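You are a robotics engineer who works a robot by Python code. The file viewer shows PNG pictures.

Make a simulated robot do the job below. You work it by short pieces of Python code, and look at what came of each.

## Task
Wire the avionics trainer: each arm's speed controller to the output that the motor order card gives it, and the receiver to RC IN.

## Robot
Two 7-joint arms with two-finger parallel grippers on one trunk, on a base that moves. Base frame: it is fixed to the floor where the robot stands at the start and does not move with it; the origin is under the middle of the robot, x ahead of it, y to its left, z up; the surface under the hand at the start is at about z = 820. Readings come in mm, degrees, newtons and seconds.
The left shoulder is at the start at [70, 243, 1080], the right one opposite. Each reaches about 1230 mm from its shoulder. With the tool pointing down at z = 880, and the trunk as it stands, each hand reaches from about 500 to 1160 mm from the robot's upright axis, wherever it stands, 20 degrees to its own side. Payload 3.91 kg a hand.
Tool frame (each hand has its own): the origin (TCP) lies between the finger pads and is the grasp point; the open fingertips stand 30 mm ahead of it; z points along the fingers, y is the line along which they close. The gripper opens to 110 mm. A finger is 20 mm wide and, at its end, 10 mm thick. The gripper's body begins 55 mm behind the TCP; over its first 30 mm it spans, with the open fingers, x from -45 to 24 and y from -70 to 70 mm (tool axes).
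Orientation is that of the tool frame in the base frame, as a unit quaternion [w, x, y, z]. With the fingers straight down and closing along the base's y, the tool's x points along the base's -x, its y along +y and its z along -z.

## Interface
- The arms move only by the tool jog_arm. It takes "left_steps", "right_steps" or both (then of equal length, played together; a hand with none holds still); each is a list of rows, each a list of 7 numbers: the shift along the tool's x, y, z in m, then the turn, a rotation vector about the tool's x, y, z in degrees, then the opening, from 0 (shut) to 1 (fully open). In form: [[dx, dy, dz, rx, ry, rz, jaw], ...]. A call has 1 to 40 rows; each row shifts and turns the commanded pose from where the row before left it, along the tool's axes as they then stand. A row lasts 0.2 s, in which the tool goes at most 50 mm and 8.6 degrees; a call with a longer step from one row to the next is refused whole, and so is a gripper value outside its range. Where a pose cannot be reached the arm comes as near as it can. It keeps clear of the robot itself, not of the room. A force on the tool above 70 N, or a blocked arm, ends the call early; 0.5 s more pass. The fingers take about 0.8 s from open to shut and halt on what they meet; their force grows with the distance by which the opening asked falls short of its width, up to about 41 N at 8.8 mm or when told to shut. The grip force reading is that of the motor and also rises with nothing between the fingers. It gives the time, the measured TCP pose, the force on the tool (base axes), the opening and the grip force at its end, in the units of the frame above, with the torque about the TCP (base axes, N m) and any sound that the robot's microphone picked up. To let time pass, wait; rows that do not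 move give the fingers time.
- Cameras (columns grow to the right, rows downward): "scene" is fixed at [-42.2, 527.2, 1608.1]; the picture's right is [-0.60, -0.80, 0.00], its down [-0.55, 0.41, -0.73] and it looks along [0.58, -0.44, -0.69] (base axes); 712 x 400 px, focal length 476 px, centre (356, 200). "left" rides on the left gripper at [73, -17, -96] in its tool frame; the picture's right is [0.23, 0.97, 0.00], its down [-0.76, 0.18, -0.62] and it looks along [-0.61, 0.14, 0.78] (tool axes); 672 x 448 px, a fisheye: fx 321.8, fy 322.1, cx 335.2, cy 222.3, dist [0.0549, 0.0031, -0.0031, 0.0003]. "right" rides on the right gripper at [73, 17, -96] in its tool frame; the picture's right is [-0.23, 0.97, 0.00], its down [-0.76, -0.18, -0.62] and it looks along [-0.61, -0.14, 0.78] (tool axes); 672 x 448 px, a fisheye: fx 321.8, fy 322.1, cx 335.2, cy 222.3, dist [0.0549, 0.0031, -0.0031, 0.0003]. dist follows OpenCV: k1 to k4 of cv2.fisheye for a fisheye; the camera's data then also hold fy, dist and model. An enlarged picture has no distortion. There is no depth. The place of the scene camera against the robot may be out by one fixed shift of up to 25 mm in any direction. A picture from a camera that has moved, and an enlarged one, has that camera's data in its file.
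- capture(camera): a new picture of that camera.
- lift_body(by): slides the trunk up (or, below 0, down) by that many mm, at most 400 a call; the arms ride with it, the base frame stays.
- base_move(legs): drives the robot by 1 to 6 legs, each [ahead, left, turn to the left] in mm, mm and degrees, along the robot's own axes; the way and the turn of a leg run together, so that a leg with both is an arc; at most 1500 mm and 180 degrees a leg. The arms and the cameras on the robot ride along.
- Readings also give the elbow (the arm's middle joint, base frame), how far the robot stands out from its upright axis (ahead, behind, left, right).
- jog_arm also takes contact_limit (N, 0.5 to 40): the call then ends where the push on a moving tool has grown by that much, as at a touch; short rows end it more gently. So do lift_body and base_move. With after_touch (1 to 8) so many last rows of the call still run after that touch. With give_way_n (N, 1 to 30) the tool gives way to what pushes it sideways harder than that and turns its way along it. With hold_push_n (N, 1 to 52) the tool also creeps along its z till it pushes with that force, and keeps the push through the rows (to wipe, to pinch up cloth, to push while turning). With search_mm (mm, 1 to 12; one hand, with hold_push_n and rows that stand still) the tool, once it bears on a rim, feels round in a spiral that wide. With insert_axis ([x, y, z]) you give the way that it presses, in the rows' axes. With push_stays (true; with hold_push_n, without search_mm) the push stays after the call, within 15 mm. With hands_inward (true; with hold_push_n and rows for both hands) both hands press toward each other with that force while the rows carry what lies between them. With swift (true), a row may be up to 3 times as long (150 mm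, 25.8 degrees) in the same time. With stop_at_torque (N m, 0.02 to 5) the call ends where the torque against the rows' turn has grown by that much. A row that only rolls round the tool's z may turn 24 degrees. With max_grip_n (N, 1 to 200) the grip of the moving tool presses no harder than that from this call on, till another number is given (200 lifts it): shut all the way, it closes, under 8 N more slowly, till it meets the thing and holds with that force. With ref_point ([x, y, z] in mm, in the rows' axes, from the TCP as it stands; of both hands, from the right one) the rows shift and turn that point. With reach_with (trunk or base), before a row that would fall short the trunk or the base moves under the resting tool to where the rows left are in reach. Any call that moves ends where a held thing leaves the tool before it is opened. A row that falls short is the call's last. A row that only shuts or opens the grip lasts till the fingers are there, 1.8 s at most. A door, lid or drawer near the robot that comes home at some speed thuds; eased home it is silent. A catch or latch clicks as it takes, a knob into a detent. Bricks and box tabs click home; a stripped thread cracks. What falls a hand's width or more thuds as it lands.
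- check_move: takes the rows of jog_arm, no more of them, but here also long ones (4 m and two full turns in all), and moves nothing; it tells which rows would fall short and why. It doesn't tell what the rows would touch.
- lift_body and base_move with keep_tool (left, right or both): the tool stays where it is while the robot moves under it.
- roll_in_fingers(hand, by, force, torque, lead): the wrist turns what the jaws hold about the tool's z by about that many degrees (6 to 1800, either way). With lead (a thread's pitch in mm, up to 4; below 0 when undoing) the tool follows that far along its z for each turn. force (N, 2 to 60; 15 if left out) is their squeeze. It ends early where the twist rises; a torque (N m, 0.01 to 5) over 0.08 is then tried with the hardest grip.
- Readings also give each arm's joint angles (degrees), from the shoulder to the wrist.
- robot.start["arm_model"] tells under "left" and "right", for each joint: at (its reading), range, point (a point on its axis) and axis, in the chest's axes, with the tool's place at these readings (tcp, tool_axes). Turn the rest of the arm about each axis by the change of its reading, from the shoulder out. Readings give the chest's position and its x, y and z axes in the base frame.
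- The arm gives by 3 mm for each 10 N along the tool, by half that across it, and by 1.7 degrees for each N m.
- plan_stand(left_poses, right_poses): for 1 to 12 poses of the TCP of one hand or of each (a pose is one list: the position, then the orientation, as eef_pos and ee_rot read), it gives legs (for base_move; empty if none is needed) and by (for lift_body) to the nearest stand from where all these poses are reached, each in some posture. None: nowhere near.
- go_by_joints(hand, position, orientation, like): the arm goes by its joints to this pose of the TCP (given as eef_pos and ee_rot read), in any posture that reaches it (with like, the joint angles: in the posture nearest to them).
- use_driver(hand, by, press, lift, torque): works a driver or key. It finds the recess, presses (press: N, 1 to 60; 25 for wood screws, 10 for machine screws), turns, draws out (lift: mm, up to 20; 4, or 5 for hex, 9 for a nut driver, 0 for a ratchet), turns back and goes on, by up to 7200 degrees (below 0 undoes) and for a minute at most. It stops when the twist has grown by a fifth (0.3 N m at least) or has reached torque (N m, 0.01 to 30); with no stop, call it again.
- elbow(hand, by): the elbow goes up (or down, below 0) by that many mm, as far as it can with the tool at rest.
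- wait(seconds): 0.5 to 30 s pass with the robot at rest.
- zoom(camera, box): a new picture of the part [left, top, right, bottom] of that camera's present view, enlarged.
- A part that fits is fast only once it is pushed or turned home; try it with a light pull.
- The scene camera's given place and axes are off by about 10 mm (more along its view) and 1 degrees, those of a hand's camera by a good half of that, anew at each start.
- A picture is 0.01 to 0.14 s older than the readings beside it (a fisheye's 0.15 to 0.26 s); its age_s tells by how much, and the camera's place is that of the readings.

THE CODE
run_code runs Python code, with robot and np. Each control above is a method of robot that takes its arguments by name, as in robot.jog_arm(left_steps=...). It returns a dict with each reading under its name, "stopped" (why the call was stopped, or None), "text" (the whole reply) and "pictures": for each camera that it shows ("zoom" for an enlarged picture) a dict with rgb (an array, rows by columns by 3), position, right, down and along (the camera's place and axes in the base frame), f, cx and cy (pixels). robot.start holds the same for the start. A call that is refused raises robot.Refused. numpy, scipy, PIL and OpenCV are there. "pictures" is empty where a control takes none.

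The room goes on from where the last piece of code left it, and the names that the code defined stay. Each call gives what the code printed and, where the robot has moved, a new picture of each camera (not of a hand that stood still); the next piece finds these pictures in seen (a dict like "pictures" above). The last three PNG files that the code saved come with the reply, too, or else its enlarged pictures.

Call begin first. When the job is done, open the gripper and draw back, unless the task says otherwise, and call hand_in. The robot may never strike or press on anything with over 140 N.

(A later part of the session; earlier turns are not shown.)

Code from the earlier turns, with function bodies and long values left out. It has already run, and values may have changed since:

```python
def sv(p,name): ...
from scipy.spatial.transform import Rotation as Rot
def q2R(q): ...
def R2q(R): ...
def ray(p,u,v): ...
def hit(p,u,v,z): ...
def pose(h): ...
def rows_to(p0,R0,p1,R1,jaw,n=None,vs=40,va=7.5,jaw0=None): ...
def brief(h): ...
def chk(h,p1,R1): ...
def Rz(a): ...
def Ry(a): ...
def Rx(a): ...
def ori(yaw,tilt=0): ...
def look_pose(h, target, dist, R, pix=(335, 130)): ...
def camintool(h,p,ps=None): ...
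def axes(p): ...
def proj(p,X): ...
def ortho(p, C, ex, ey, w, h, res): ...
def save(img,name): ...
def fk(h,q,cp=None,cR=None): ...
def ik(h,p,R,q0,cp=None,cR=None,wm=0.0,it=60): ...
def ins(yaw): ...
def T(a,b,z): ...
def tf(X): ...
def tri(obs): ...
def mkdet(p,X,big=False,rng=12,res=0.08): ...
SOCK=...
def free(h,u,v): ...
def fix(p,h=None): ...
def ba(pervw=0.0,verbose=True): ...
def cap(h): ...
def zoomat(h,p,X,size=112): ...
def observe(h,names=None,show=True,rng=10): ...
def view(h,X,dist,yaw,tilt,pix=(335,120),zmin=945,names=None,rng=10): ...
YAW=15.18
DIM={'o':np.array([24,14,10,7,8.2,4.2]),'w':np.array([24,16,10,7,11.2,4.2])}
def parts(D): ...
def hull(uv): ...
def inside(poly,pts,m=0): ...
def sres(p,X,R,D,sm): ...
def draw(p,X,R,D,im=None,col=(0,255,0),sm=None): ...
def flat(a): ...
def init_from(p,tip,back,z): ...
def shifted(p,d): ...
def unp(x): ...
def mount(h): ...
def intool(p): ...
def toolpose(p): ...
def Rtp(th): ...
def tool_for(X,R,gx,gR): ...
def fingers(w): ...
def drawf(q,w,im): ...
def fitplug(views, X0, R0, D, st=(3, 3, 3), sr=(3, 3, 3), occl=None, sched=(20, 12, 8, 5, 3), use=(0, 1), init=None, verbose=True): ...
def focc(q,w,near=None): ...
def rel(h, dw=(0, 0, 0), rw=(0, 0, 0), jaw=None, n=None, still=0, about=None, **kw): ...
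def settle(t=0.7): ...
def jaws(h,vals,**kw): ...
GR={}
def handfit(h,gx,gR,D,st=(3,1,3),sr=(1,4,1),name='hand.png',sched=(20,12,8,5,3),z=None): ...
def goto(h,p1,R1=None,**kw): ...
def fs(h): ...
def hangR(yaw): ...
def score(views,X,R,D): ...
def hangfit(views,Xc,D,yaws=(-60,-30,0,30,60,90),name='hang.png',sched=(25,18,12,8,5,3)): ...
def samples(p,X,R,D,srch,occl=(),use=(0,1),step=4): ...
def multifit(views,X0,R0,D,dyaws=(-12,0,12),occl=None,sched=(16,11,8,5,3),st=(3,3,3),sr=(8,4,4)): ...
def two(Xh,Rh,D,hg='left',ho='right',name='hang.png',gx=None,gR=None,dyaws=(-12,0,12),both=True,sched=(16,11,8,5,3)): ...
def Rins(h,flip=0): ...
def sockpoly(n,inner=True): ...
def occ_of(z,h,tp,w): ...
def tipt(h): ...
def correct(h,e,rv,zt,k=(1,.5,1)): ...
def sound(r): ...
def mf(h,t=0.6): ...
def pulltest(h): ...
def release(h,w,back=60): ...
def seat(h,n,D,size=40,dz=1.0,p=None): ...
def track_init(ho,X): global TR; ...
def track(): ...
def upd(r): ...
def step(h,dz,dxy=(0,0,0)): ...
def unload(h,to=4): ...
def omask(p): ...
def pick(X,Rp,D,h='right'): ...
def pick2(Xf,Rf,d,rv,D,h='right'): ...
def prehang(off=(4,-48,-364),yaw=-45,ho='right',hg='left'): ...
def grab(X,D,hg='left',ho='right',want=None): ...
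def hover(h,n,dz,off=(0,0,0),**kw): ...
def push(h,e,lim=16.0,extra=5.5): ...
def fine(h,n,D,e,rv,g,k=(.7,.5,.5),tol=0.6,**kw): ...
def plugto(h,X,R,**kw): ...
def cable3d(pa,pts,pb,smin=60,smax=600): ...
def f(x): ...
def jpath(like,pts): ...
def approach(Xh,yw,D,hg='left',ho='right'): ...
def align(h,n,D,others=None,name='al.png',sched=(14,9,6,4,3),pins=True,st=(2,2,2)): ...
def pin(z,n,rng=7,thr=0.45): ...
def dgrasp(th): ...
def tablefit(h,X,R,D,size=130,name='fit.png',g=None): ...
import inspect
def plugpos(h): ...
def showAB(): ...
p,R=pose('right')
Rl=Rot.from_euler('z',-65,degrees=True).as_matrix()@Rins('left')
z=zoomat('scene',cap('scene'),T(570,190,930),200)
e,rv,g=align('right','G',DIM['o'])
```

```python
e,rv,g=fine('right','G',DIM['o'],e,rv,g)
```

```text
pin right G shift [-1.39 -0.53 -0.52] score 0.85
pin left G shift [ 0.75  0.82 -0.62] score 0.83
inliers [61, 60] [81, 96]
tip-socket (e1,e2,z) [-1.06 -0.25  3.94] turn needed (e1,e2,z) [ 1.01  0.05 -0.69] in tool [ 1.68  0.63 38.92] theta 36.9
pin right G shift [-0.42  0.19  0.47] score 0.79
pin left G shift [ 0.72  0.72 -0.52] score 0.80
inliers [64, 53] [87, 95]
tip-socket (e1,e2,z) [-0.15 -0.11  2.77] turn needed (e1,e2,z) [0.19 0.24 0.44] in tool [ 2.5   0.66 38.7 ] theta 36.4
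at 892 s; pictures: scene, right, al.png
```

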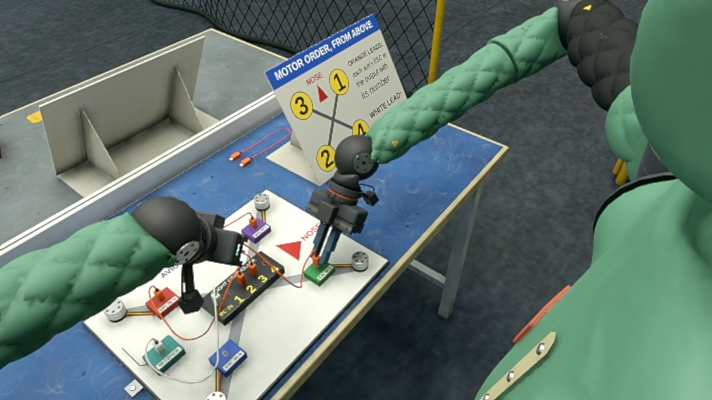

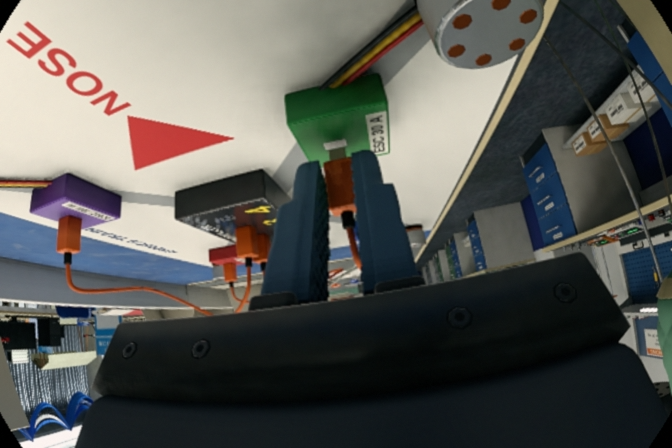

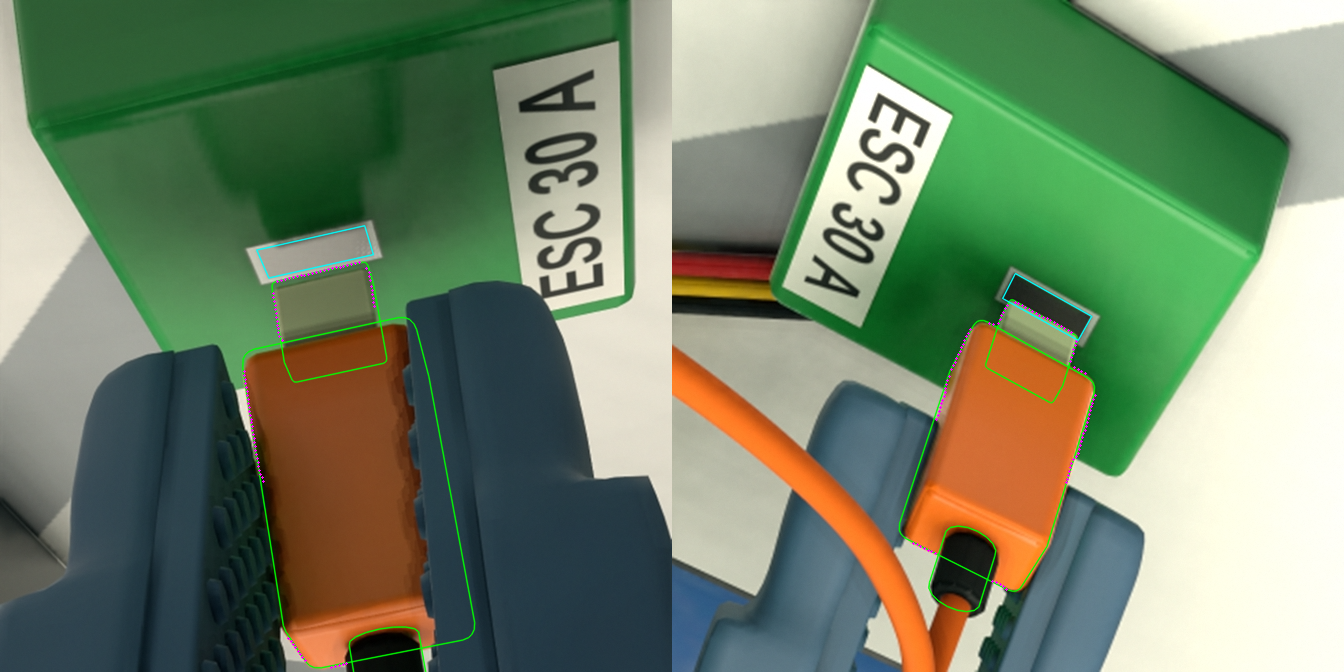

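```python
ok=push('right',e);print(ok);brief('right')
z=zoomat('right',cap('right'),SOCK['G']+[0,0,8],112);z2=zoomat('left',cap('left'),SOCK['G']+[0,0,8],64);save(np.hstack([z['rgb'],z2['rgb']]),'a.png')
```

```text
>> heard: snap
push None [(897.5, 'heard: snap')] sank 10.1 of 9.8 F [-2.77 -2.62 14.41]
True
right p [487.9 218.5 882.3] z [-0.17  0.57 -0.8 ] y [-0.96 -0.28  0.01] F [-1.5, -3.7, 14.1] w 12.6 gf 36.3 J [82.9, 62.0, -112.1, 122.9, -83.9, 37.6, 138.0] el [397.8, -336.8, 1234.5] t 898.1 stop: None
at 898 s; pictures: scene, right, a.png
```

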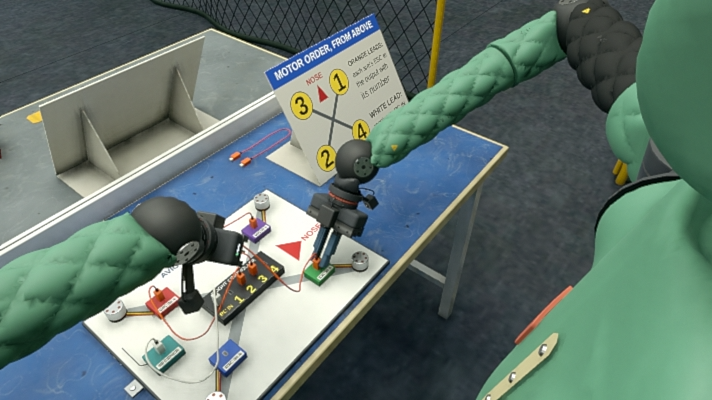

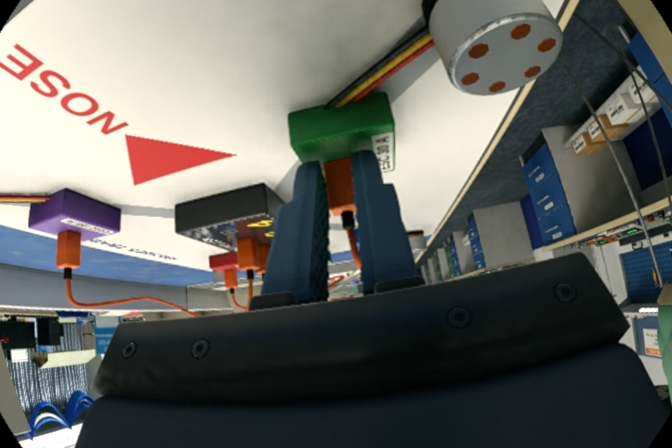

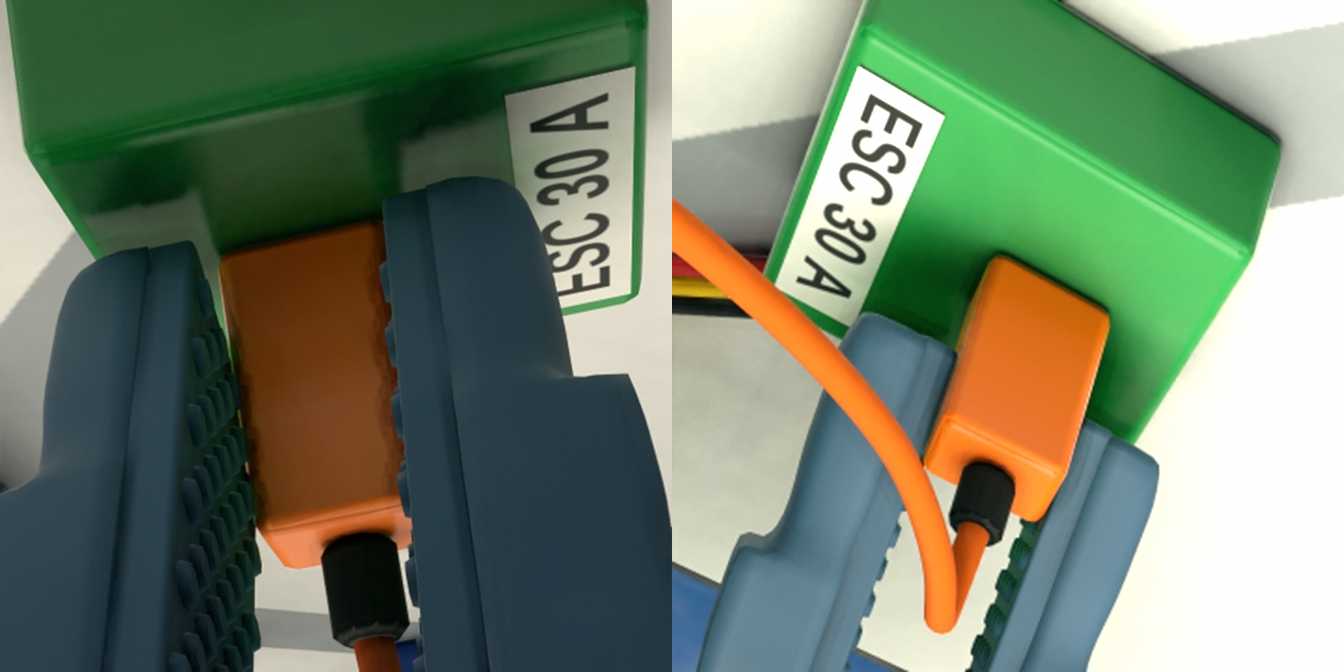

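```python
unload('right')
plugto('left',T(625,256,985),Rins('left'),vs=12,va=4);showAB();settle()
z=zoomat('scene',cap('scene'),T(590,240,890),140);z2=zoomat('left',cap('left'),SOCK['o1']+[0,0,30],200);z3=zoomat('right',cap('right'),SOCK['o1']+[0,0,40],200)
save(z['rgb'],'a.png');save(np.hstack([z2['rgb'],z3['rgb']]),'b.png')
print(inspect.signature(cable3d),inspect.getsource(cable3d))
```

```text
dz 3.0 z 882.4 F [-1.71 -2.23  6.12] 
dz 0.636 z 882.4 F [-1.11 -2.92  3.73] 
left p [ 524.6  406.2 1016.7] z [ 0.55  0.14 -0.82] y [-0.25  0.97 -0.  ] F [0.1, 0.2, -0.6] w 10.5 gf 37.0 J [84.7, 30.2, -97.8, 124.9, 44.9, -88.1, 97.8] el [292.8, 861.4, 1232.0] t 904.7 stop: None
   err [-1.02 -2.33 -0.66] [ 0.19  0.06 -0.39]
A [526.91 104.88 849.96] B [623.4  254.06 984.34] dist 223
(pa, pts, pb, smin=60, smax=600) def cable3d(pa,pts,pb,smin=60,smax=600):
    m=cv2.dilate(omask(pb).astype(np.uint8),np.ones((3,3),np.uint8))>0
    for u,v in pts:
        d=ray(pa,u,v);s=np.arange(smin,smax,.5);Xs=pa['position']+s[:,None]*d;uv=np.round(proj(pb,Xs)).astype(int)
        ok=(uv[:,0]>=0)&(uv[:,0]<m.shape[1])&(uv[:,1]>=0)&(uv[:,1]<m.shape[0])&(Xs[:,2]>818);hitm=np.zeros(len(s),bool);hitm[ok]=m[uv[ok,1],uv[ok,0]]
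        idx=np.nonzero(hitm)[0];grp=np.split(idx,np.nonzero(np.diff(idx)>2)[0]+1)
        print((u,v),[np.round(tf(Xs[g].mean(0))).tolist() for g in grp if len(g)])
at 905 s; pictures: scene, left, a.png, b.png
```

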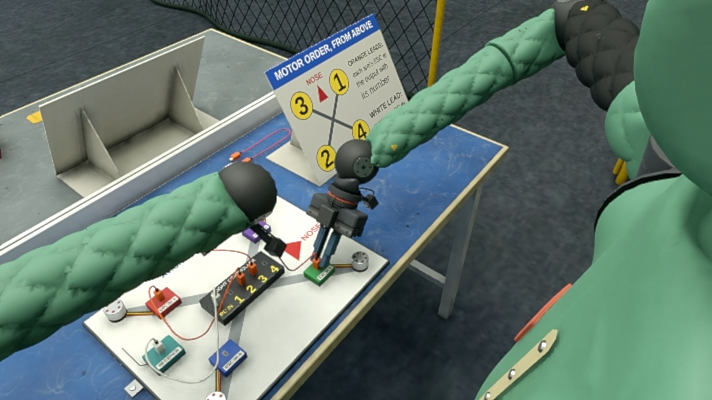

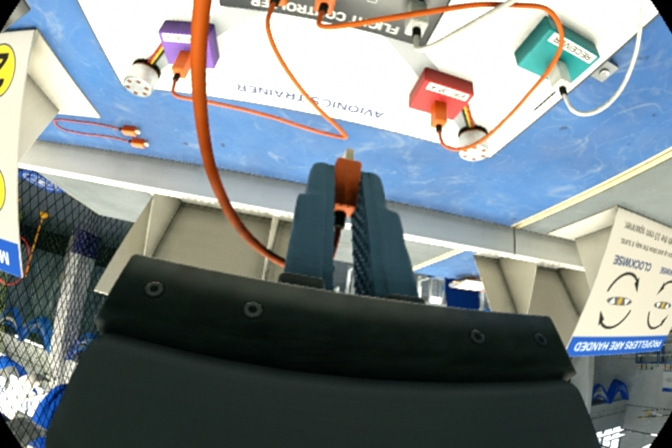

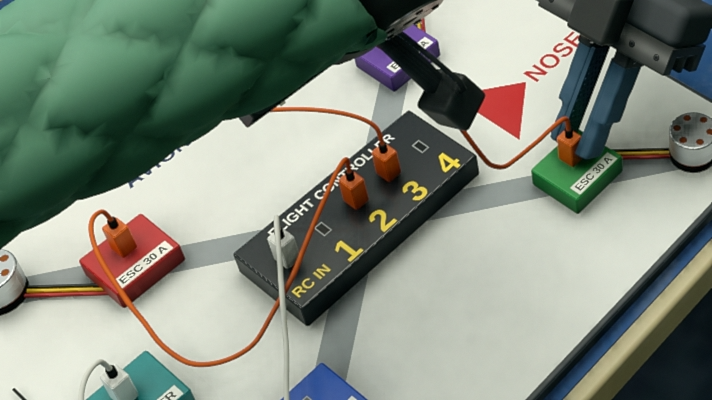

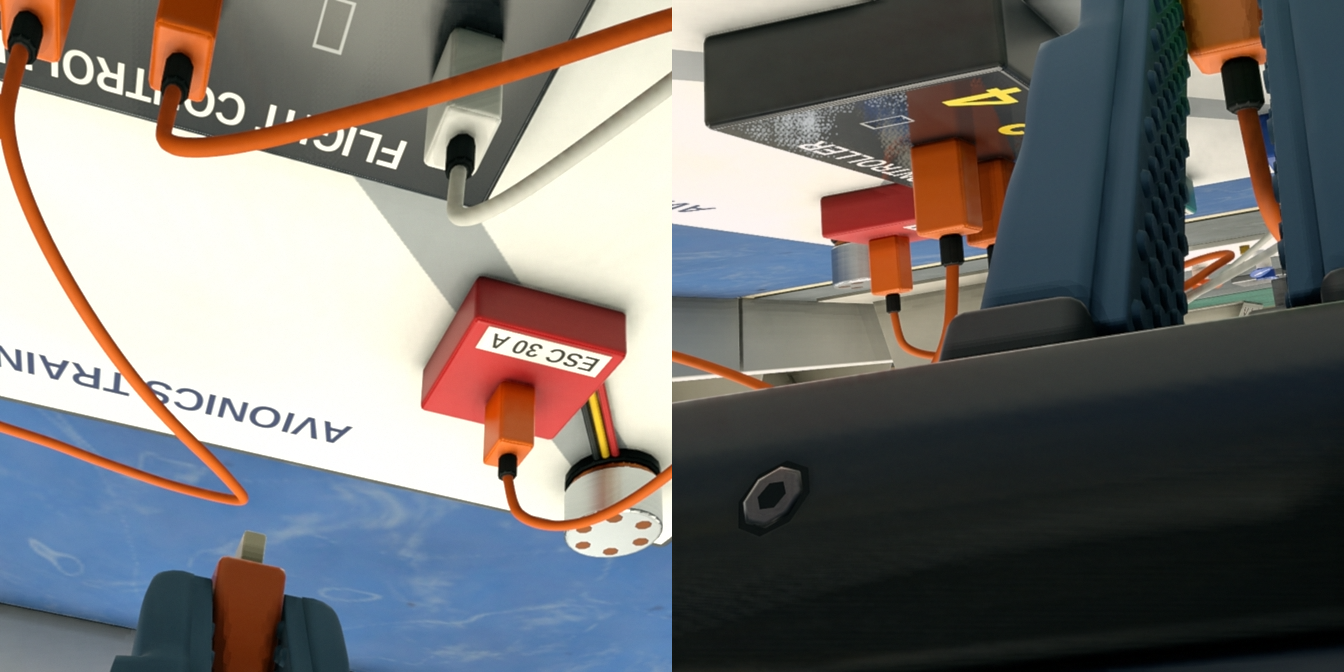

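```python
cable3d(z2,[(168,140),(200,147),(250,138),(300,127),(350,113),(400,98),(450,83),(520,62),(600,38),(660,22)],z,60,300)
```

```text
(168, 140) [[567.0, 228.0, 959.0], [623.0, 224.0, 888.0]]
(200, 147) [[561.0, 232.0, 966.0], [616.0, 231.0, 897.0], [627.0, 231.0, 883.0]]
(250, 138) [[552.0, 237.0, 974.0], [561.0, 237.0, 963.0], [564.0, 237.0, 959.0], [594.0, 239.0, 920.0], [612.0, 240.0, 896.0]]
(300, 127) [[553.0, 242.0, 970.0], [591.0, 246.0, 919.0], [608.0, 249.0, 896.0]]
(350, 113) [[538.0, 243.0, 988.0], [547.0, 245.0, 975.0], [568.0, 250.0, 944.0], [579.0, 252.0, 929.0], [597.0, 255.0, 904.0], [605.0, 257.0, 893.0]]
(400, 98) [[539.0, 247.0, 983.0], [566.0, 255.0, 942.0], [600.0, 265.0, 892.0], [607.0, 267.0, 882.0]]
(450, 83) [[534.0, 250.0, 987.0], [559.0, 259.0, 948.0], [597.0, 273.0, 890.0]]
(520, 62) [[529.0, 253.0, 991.0], [544.0, 260.0, 967.0], [546.0, 261.0, 963.0], [554.0, 265.0, 951.0], [592.0, 284.0, 888.0]]
(600, 38) [[524.0, 255.0, 995.0], [546.0, 270.0, 956.0], [586.0, 296.0, 886.0], [592.0, 300.0, 875.0]]
(660, 22) [[521.0, 257.0, 998.0], [541.0, 273.0, 960.0], [576.0, 299.0, 896.0], [581.0, 303.0, 886.0]]
at 905 s; pictures: none, as the robot has not moved
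```

```python
hover('left','o1',70,(9,0,0),vs=10);showAB();settle(.5)
z=zoomat('scene',cap('scene'),T(570,200,890),160);save(z['rgb'],'a.png')
release('right',0.28,30);p,R=pose('right');goto('right',p+T(0,-25,60),R,vs=10);settle(.5)
raw,ov=seat('left','G',DIM['o']);save(np.hstack([raw,ov]),'b.png')
```

```text
left p [525.6 407.6 955.5] z [ 0.56  0.14 -0.82] y [-0.26  0.97 -0.01] F [0.8, 0.0, -0.4] w 10.5 gf 37.4 J [81.4, 29.8, -101.2, 122.9, 39.5, -85.6, 99.6] el [289.1, 857.0, 1200.5] t 907.1 stop: None
   err [-0.96  0.41 -0.65] [-0.1  -0.23 -0.13]
A [526.91 104.88 849.96] B [624.85 255.   923.18] dist 194
right p [490.7 201.3 904.2] z [-0.17  0.56 -0.81] y [-0.96 -0.27  0.01] F [0.4, -0.4, 0.9] w 31.1 gf 0.1 J [85.2, 64.5, -111.8, 124.4, -82.0, 40.1, 137.1] el [383.2, -353.5, 1246.1] t 911.8 stop: None
   err [-1.27  0.13 -1.34] [0. 0. 0.]
right p [499.2 177.6 964.2] z [-0.17  0.56 -0.81] y [-0.96 -0.27  0.01] F [0.9, 0.3, 0.4] w 31.1 gf 0.1 J [87.9, 68.7, -108.2, 126.1, -77.1, 45.8, 134.6] el [354.9, -378.1, 1268.8] t 913.7 stop: None
   err [1.95 0.43 0.  ] [-0.09  0.07  0.03]
numpy/_core/fromnumeric.py:3860: RuntimeWarning: Mean of empty slice.
  return _methods._mean(a, axis=axis, dtype=dtype,
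numpy/_core/_methods.py:144: RuntimeWarning: invalid value encountered in scalar divide
  ret = ret.dtype.type(ret / rcount)
fit dx [0. 0. 0. 0. 0. 0.] sd [3.  0.7 0.7 0.5 0.5 0.5] n [0] med nan
G front face - socket [0. 0. 1.]
at 914 s; pictures: scene, right, left, a.png, b.png
```

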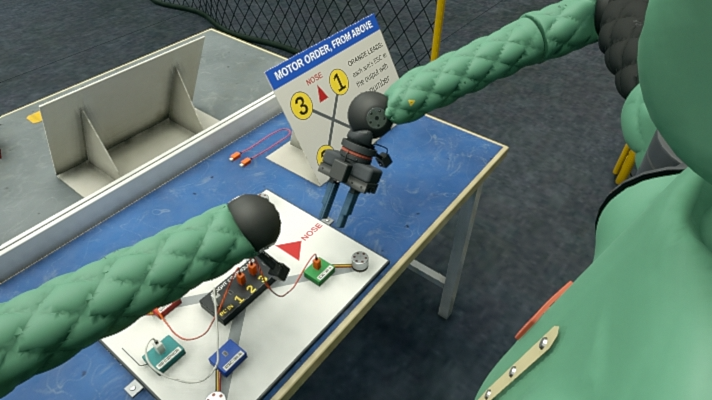

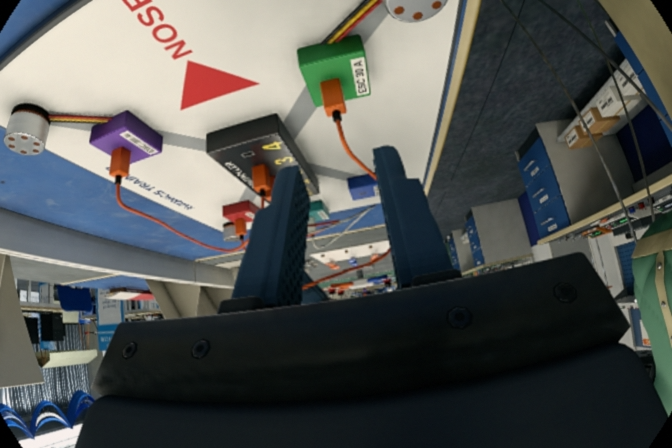

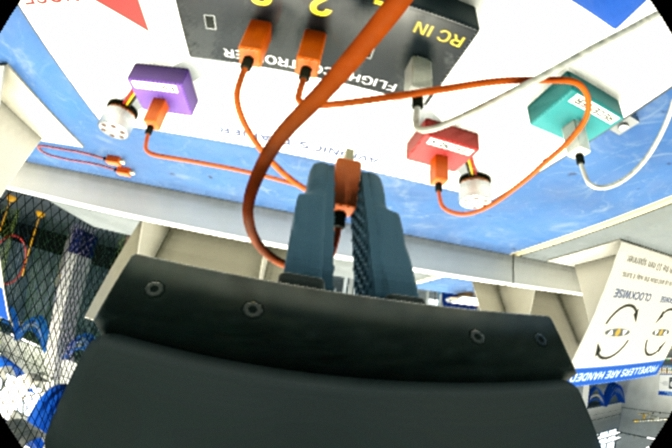

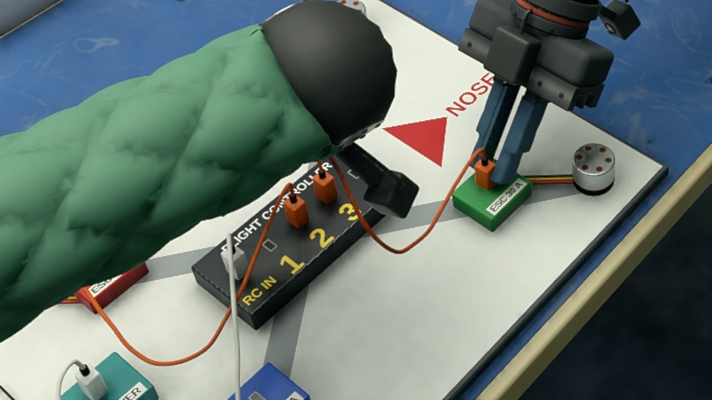

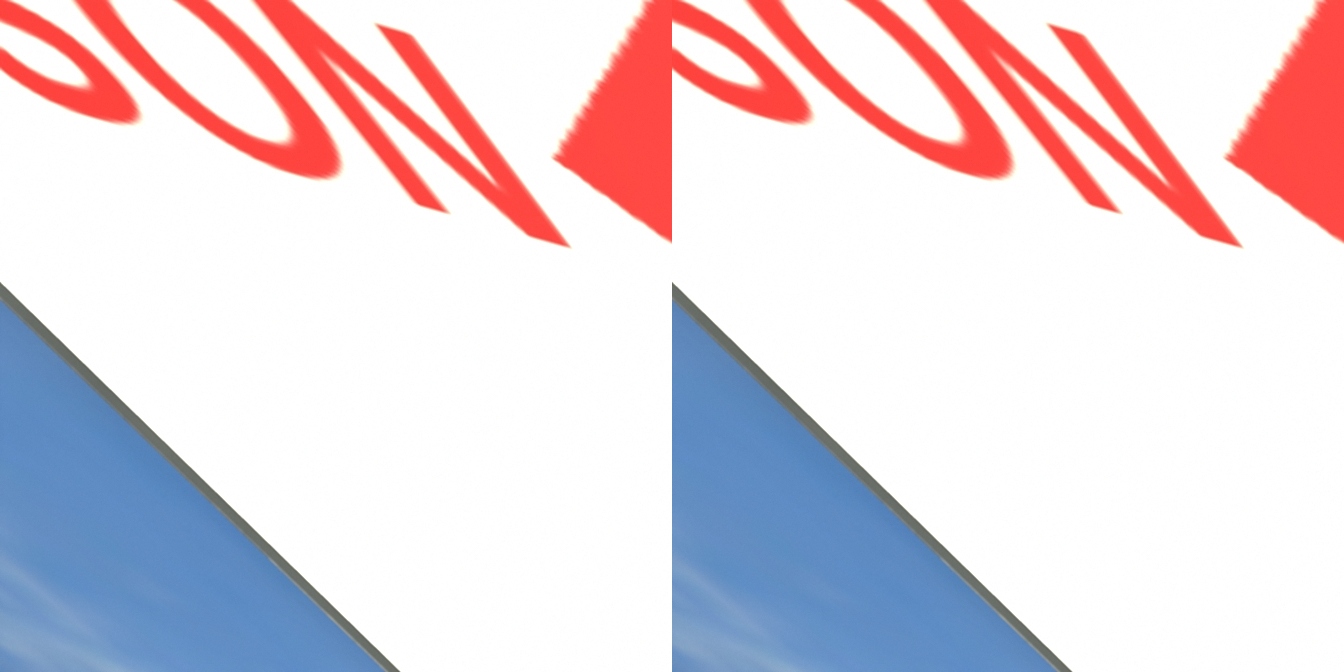

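```python
raw,ov=seat('right','G',DIM['o']);save(np.hstack([raw,ov]),'b.png')
p,R=pose('right');goto('right',T(600,50,1000),ori(YAW+100,28),jaw=0.9,vs=20)
goto('right',T(720,110,985),ori(YAW+118,22),jaw=0.9,vs=20);settle()
z3=zoomat('right',cap('right'),SOCK['o1']+[0,0,40],200);save(z3['rgb'],'a.png')
```

```text
fit dx [ 1.55  1.07  0.47 -0.67  0.17 -0.17] sd [0.27 0.03 0.32 0.24 0.44 0.14] n [161] med 0.25
G front face - socket [ 1.07 -0.47 -0.55]
right p [ 565.5  204.3 1000.6] z [-0.21  0.43 -0.88] y [-0.9  -0.43  0.01] F [0.0, -0.6, -0.2] w 99.0 gf 0.0 J [92.1, 61.2, -104.9, 118.1, -73.3, 58.5, 128.5] el [409.2, -331.4, 1281.6] t 915.6 stop: None
   err [-0.47 -1.07  0.6 ] [0.18 0.42 0.01]
right p [668.4 296.  985.6] z [-0.25  0.27 -0.93] y [-0.73 -0.68 -0.01] F [0.5, 0.2, 0.9] w 99.0 gf 0.0 J [91.3, 44.5, -104.0, 99.1, -70.8, 67.8, 109.9] el [496.8, -199.2, 1287.2] t 918.0 stop: None
   err [2.33 1.3  0.6 ] [ 0.09 -0.42 -0.06]
at 919 s; pictures: scene, right, b.png, a.png
```

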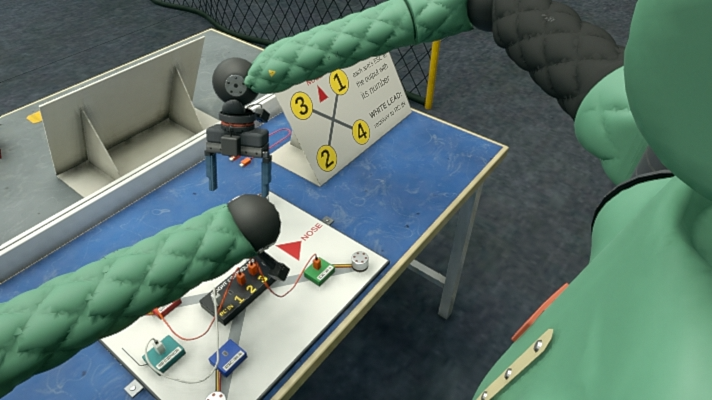

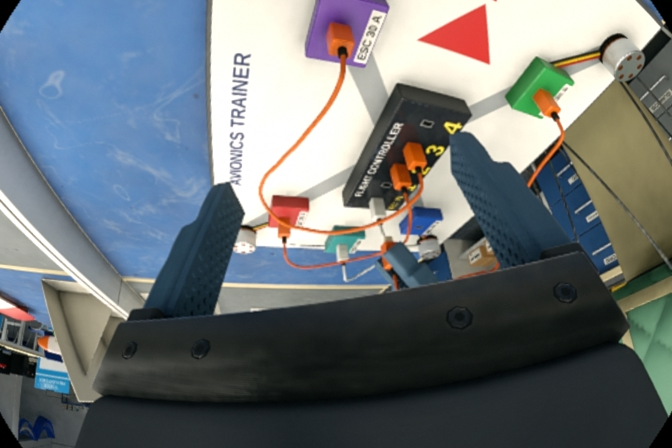

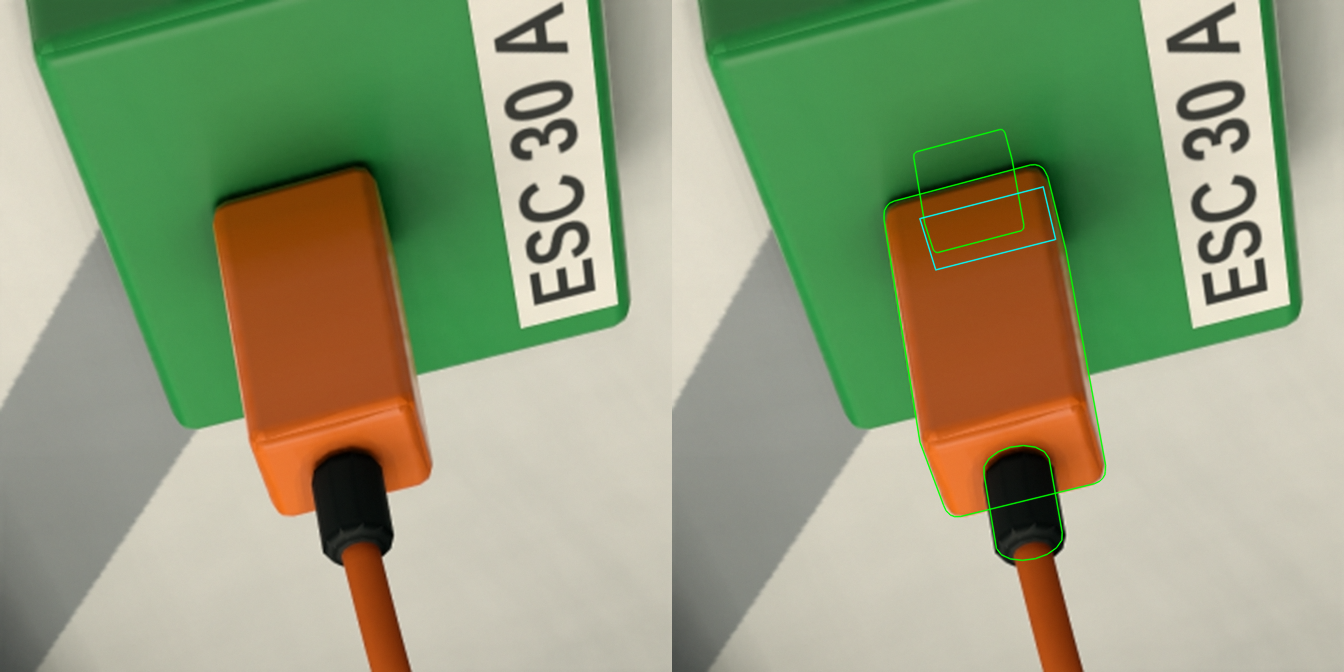

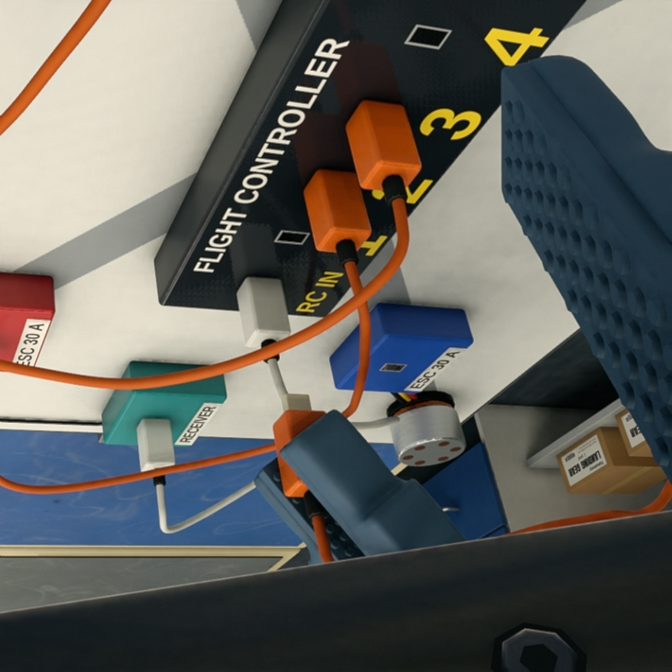

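```python
hover('left','o1',40,(10,0,0),vs=6);settle(.5)
z3=zoomat('right',cap('right'),SOCK['o1']+[0,0,30],140);z2=zoomat('left',cap('left'),SOCK['o1']+[0,0,30],200);save(np.hstack([z2['rgb'],z3['rgb']]),'a.png')
hover('left','o1',20,(7,0,0),vs=5);settle(.5)
z3=zoomat('right',cap('right'),SOCK['o1']+[0,0,30],140);z2=zoomat('left',cap('left'),SOCK['o1']+[0,0,30],200);save(np.hstack([z2['rgb'],z3['rgb']]),'b.png')
```

```text
left p [526.8 407.1 925.9] z [ 0.56  0.14 -0.82] y [-0.26  0.97 -0.01] F [0.2, -0.2, -0.4] w 10.7 gf 37.1 J [78.9, 29.4, -102.2, 121.5, 36.6, -84.7, 99.8] el [289.6, 853.5, 1184.2] t 920.1 stop: None
   err [-0.72 -0.35 -0.25] [-0.1  -0.23 -0.13]
left p [523.5 406.6 904. ] z [ 0.55  0.15 -0.82] y [-0.27  0.96  0.  ] F [-0.6, -0.2, 0.1] w 10.7 gf 37.0 J [77.7, 29.0, -103.4, 120.7, 35.3, -84.5, 100.7] el [288.4, 853.9, 1169.7] t 922.0 stop: None
   err [-1.13 -0.07 -2.15] [0.2  0.4  0.59]
at 922 s; pictures: scene, left, a.png, b.png
```

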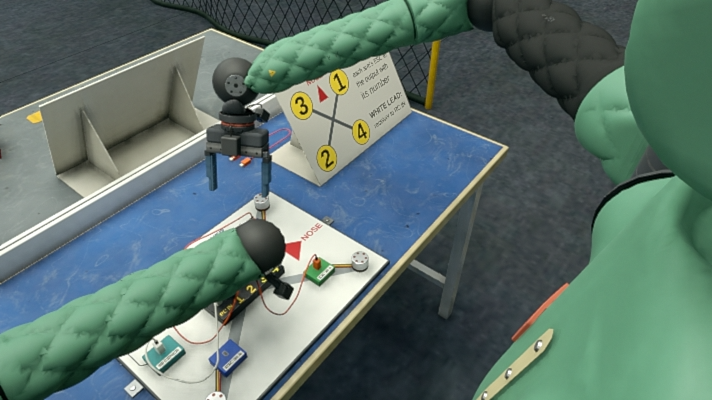

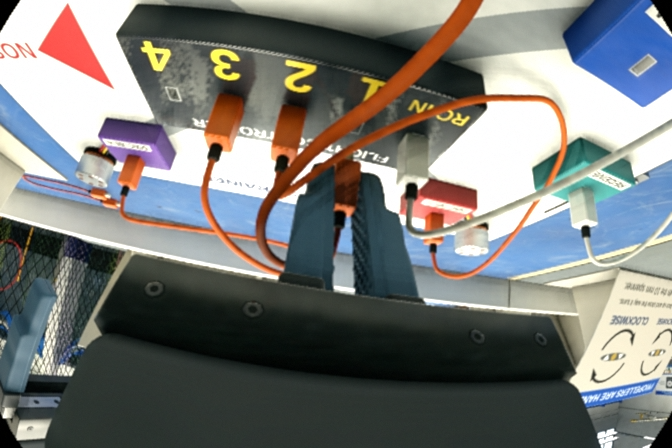

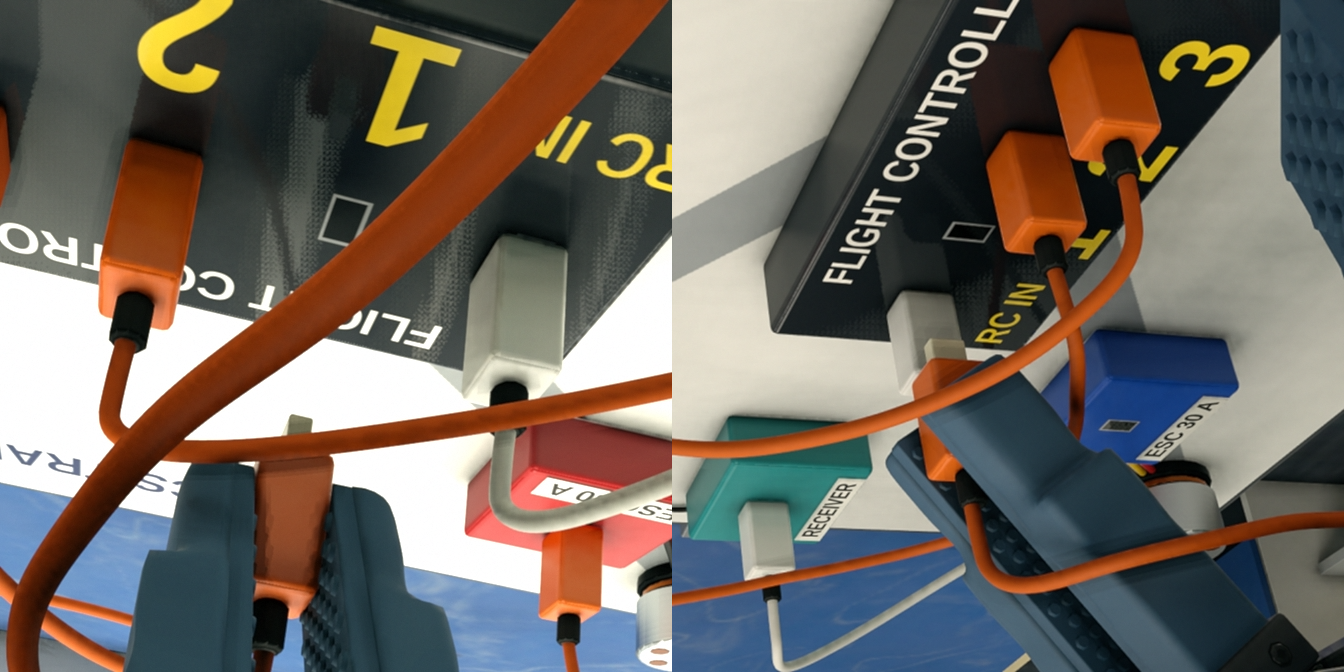

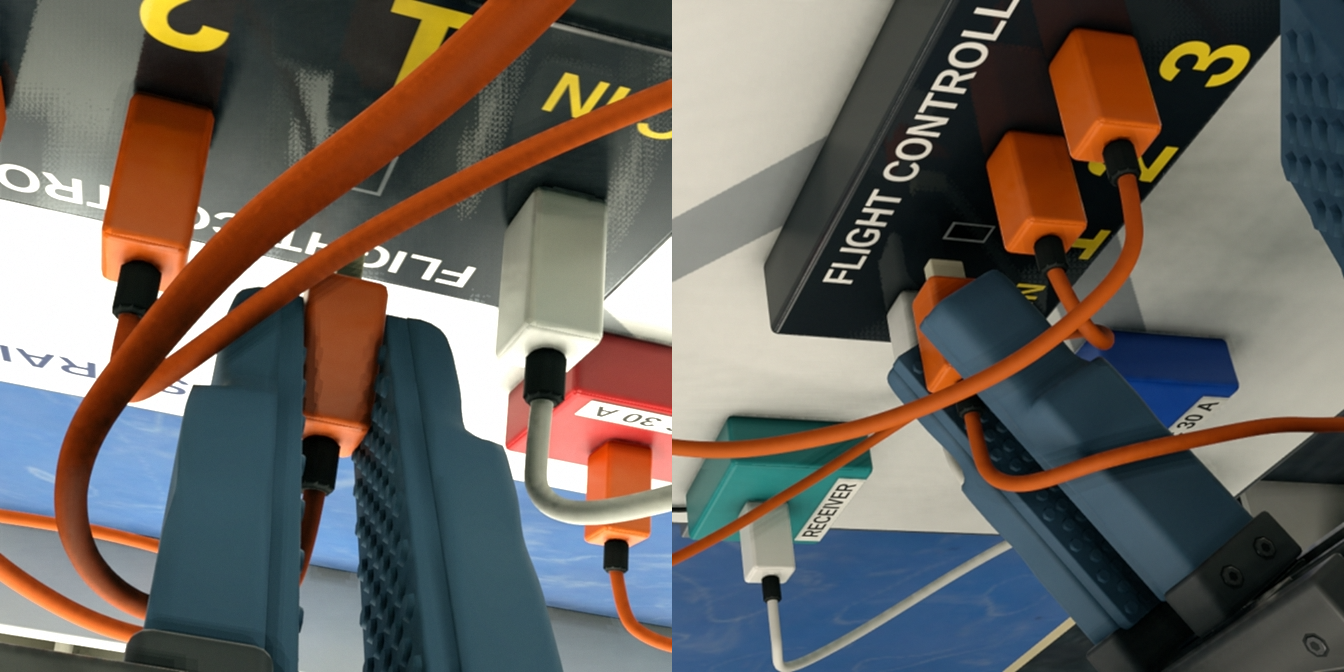

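```python
hover('left','o1',15,(0,0,0),vs=3);settle(1)
z3=zoomat('right',cap('right'),SOCK['o1']+[0,0,12],64);z2=zoomat('left',cap('left'),SOCK['o1']+[0,0,12],112);save(np.hstack([z2['rgb'],z3['rgb']]),'b.png');print(tf(plugpos('left')-SOCK['o1']))
```

```text
left p [518.4 405.1 901. ] z [ 0.55  0.15 -0.82] y [-0.26  0.97 -0.  ] F [-0.3, -0.7, -0.8] w 10.7 gf 36.9 J [77.2, 29.1, -103.6, 121.3, 34.3, -84.3, 101.0] el [287.2, 853.6, 1170.8] t 923.4 stop: None
   err [ 0.53  0.27 -0.15] [0.06 0.01 0.06]
[ 0.76  0.11 15.14]
at 924 s; pictures: scene, left, b.png
```

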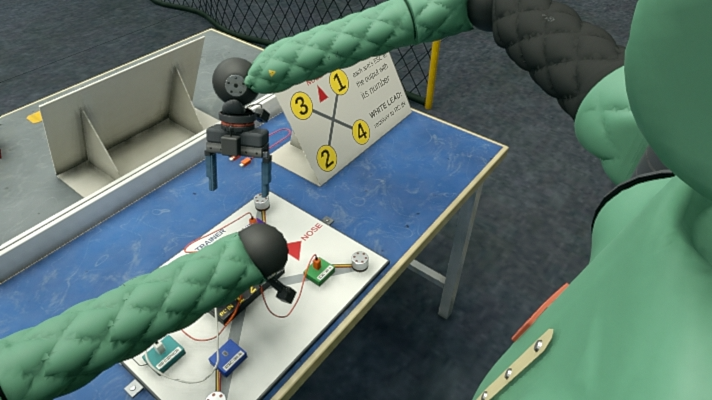

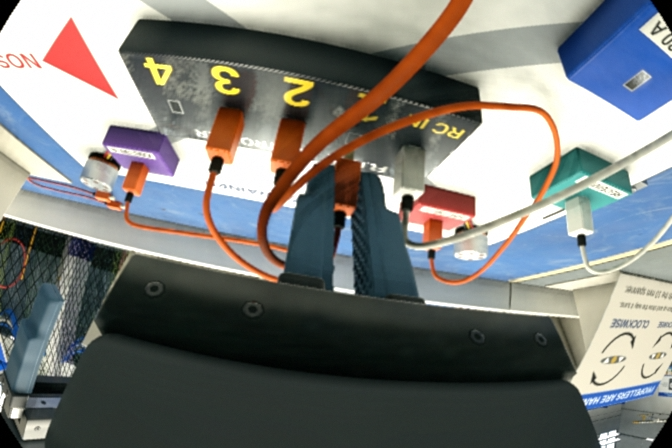

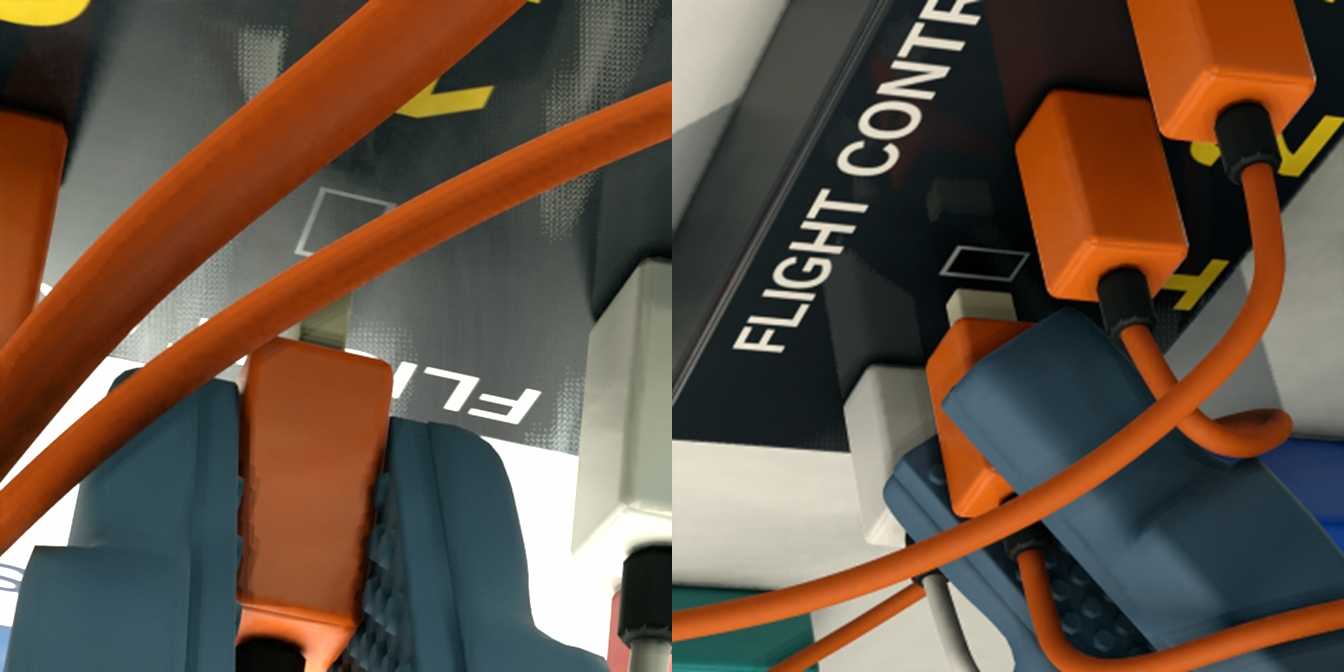

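```python
e,rv,g=align('left','o1',DIM['o'],sched=(9,6,4,3))
```

```text
pin left o1 shift [-0.36  0.72 -0.05] score 0.65
pin right o1 shift [-0.81 -0.36  0.48] score 0.94
inliers [21, 39] [42, 48]
tip-socket (e1,e2,z) [ 2.43 -0.79  6.48] turn needed (e1,e2,z) [-0.4   0.13  0.47] in tool [ 8.99 -0.31 34.28] theta 34.9
at 924 s; pictures: al.png
```

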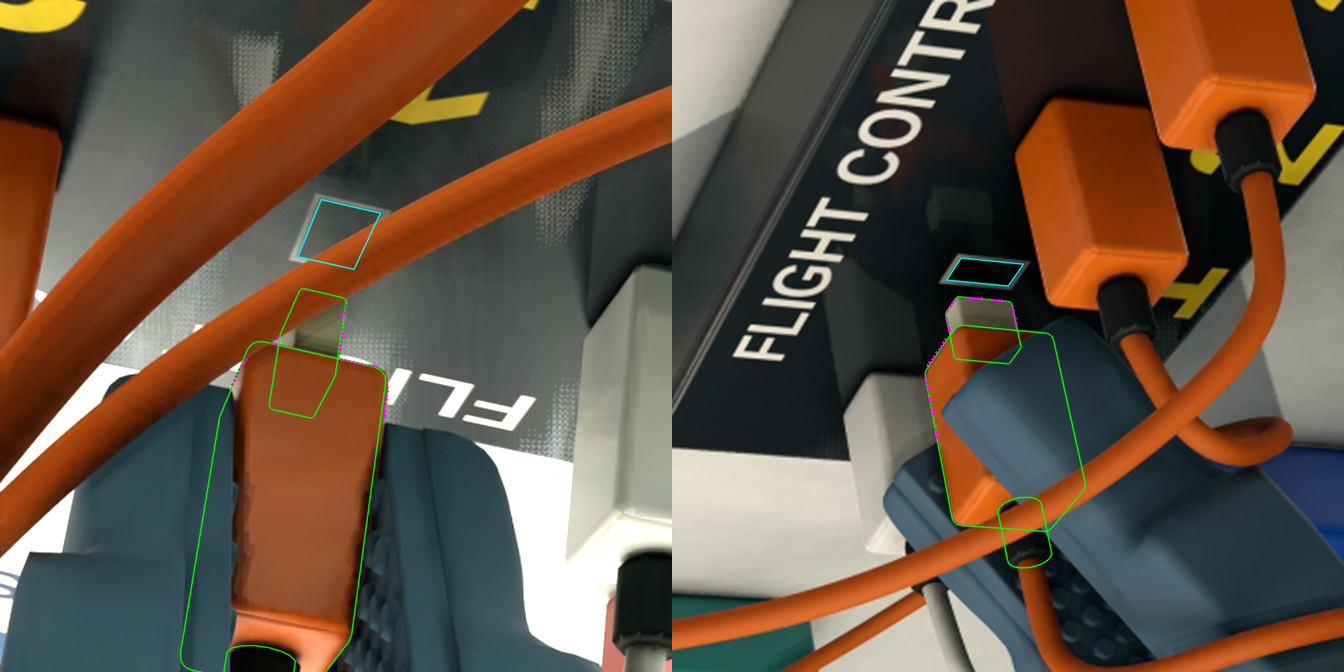

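```python
e,rv,g=fine('left','o1',DIM['o'],e,rv,g,sched=(9,6,4,3))
```

```text
pin left o1 shift [-0.22 -0.38 -0.56] score 0.40
pin right o1 shift [-0.79 -0.37  0.44] score 0.75
inliers [34, 17] [41, 29]
tip-socket (e1,e2,z) [-0.62 -0.35  3.66] turn needed (e1,e2,z) [-0.47 -3.34  0.  ] in tool [ 8.6  -0.02 35.9 ] theta 37.9
pin left o1 shift [-0.93 -1.39 -2.43] score 0.21
pin right o1 shift [-0.88 -0.43  0.47] score 0.71
inliers [26, 37] [47, 57]
tip-socket (e1,e2,z) [-0.33  0.15  2.79] turn needed (e1,e2,z) [0.18 0.16 0.14] in tool [ 8.6  -0.   35.14] theta 35.1
at 927 s; pictures: scene, left, al.png
```

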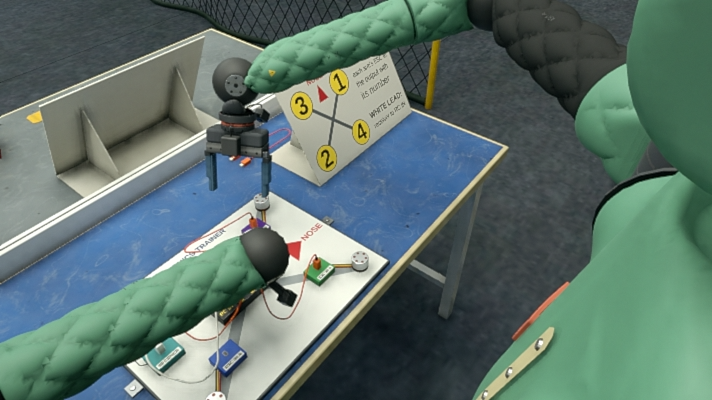

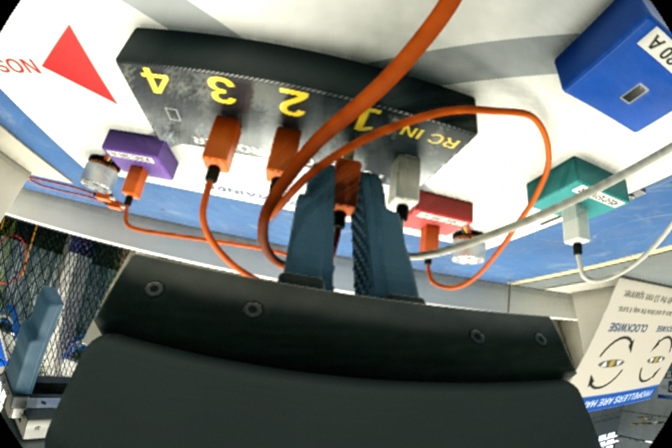

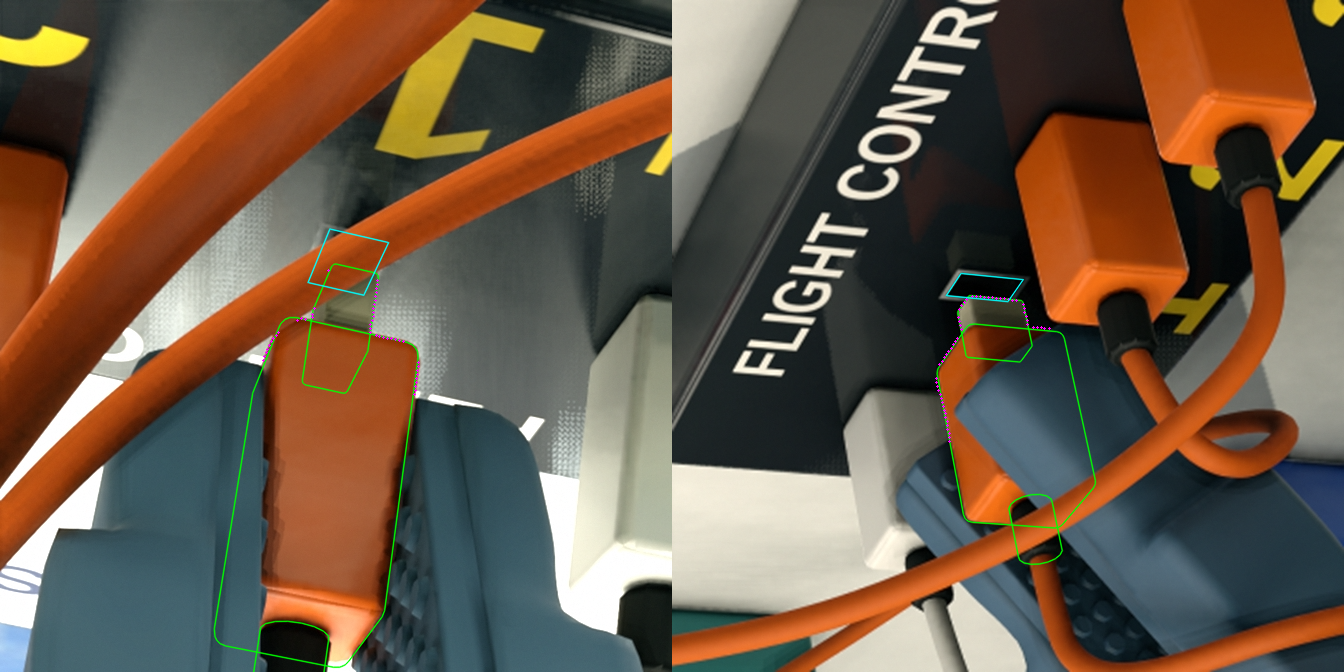

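```python
ok=push('left',e);print(ok);brief('left')
z3=zoomat('right',cap('right'),SOCK['o1']+[0,0,12],64);z2=zoomat('left',cap('left'),SOCK['o1']+[0,0,12],112);save(np.hstack([z2['rgb'],z3['rgb']]),'b.png');print(tf(plugpos('left')-SOCK['o1']))
```

```text
>> heard: snap
push None [(932.0, 'heard: snap')] sank 9.4 of 9.8 F [-2.8  -0.81 11.35]
dz -1.2 z 888.5 F [-2.47 -1.45 14.26] 
True
left p [513.8 404.7 888.5] z [ 0.57  0.14 -0.81] y [-0.26  0.97 -0.02] F [-2.5, -1.7, 15.3] w 10.7 gf 37.3 J [76.0, 29.3, -104.4, 120.7, 31.8, -83.3, 101.6] el [283.6, 853.2, 1160.9] t 933.6 stop: None
[-0.75  0.92  0.54]
at 934 s; pictures: scene, left, b.png
```

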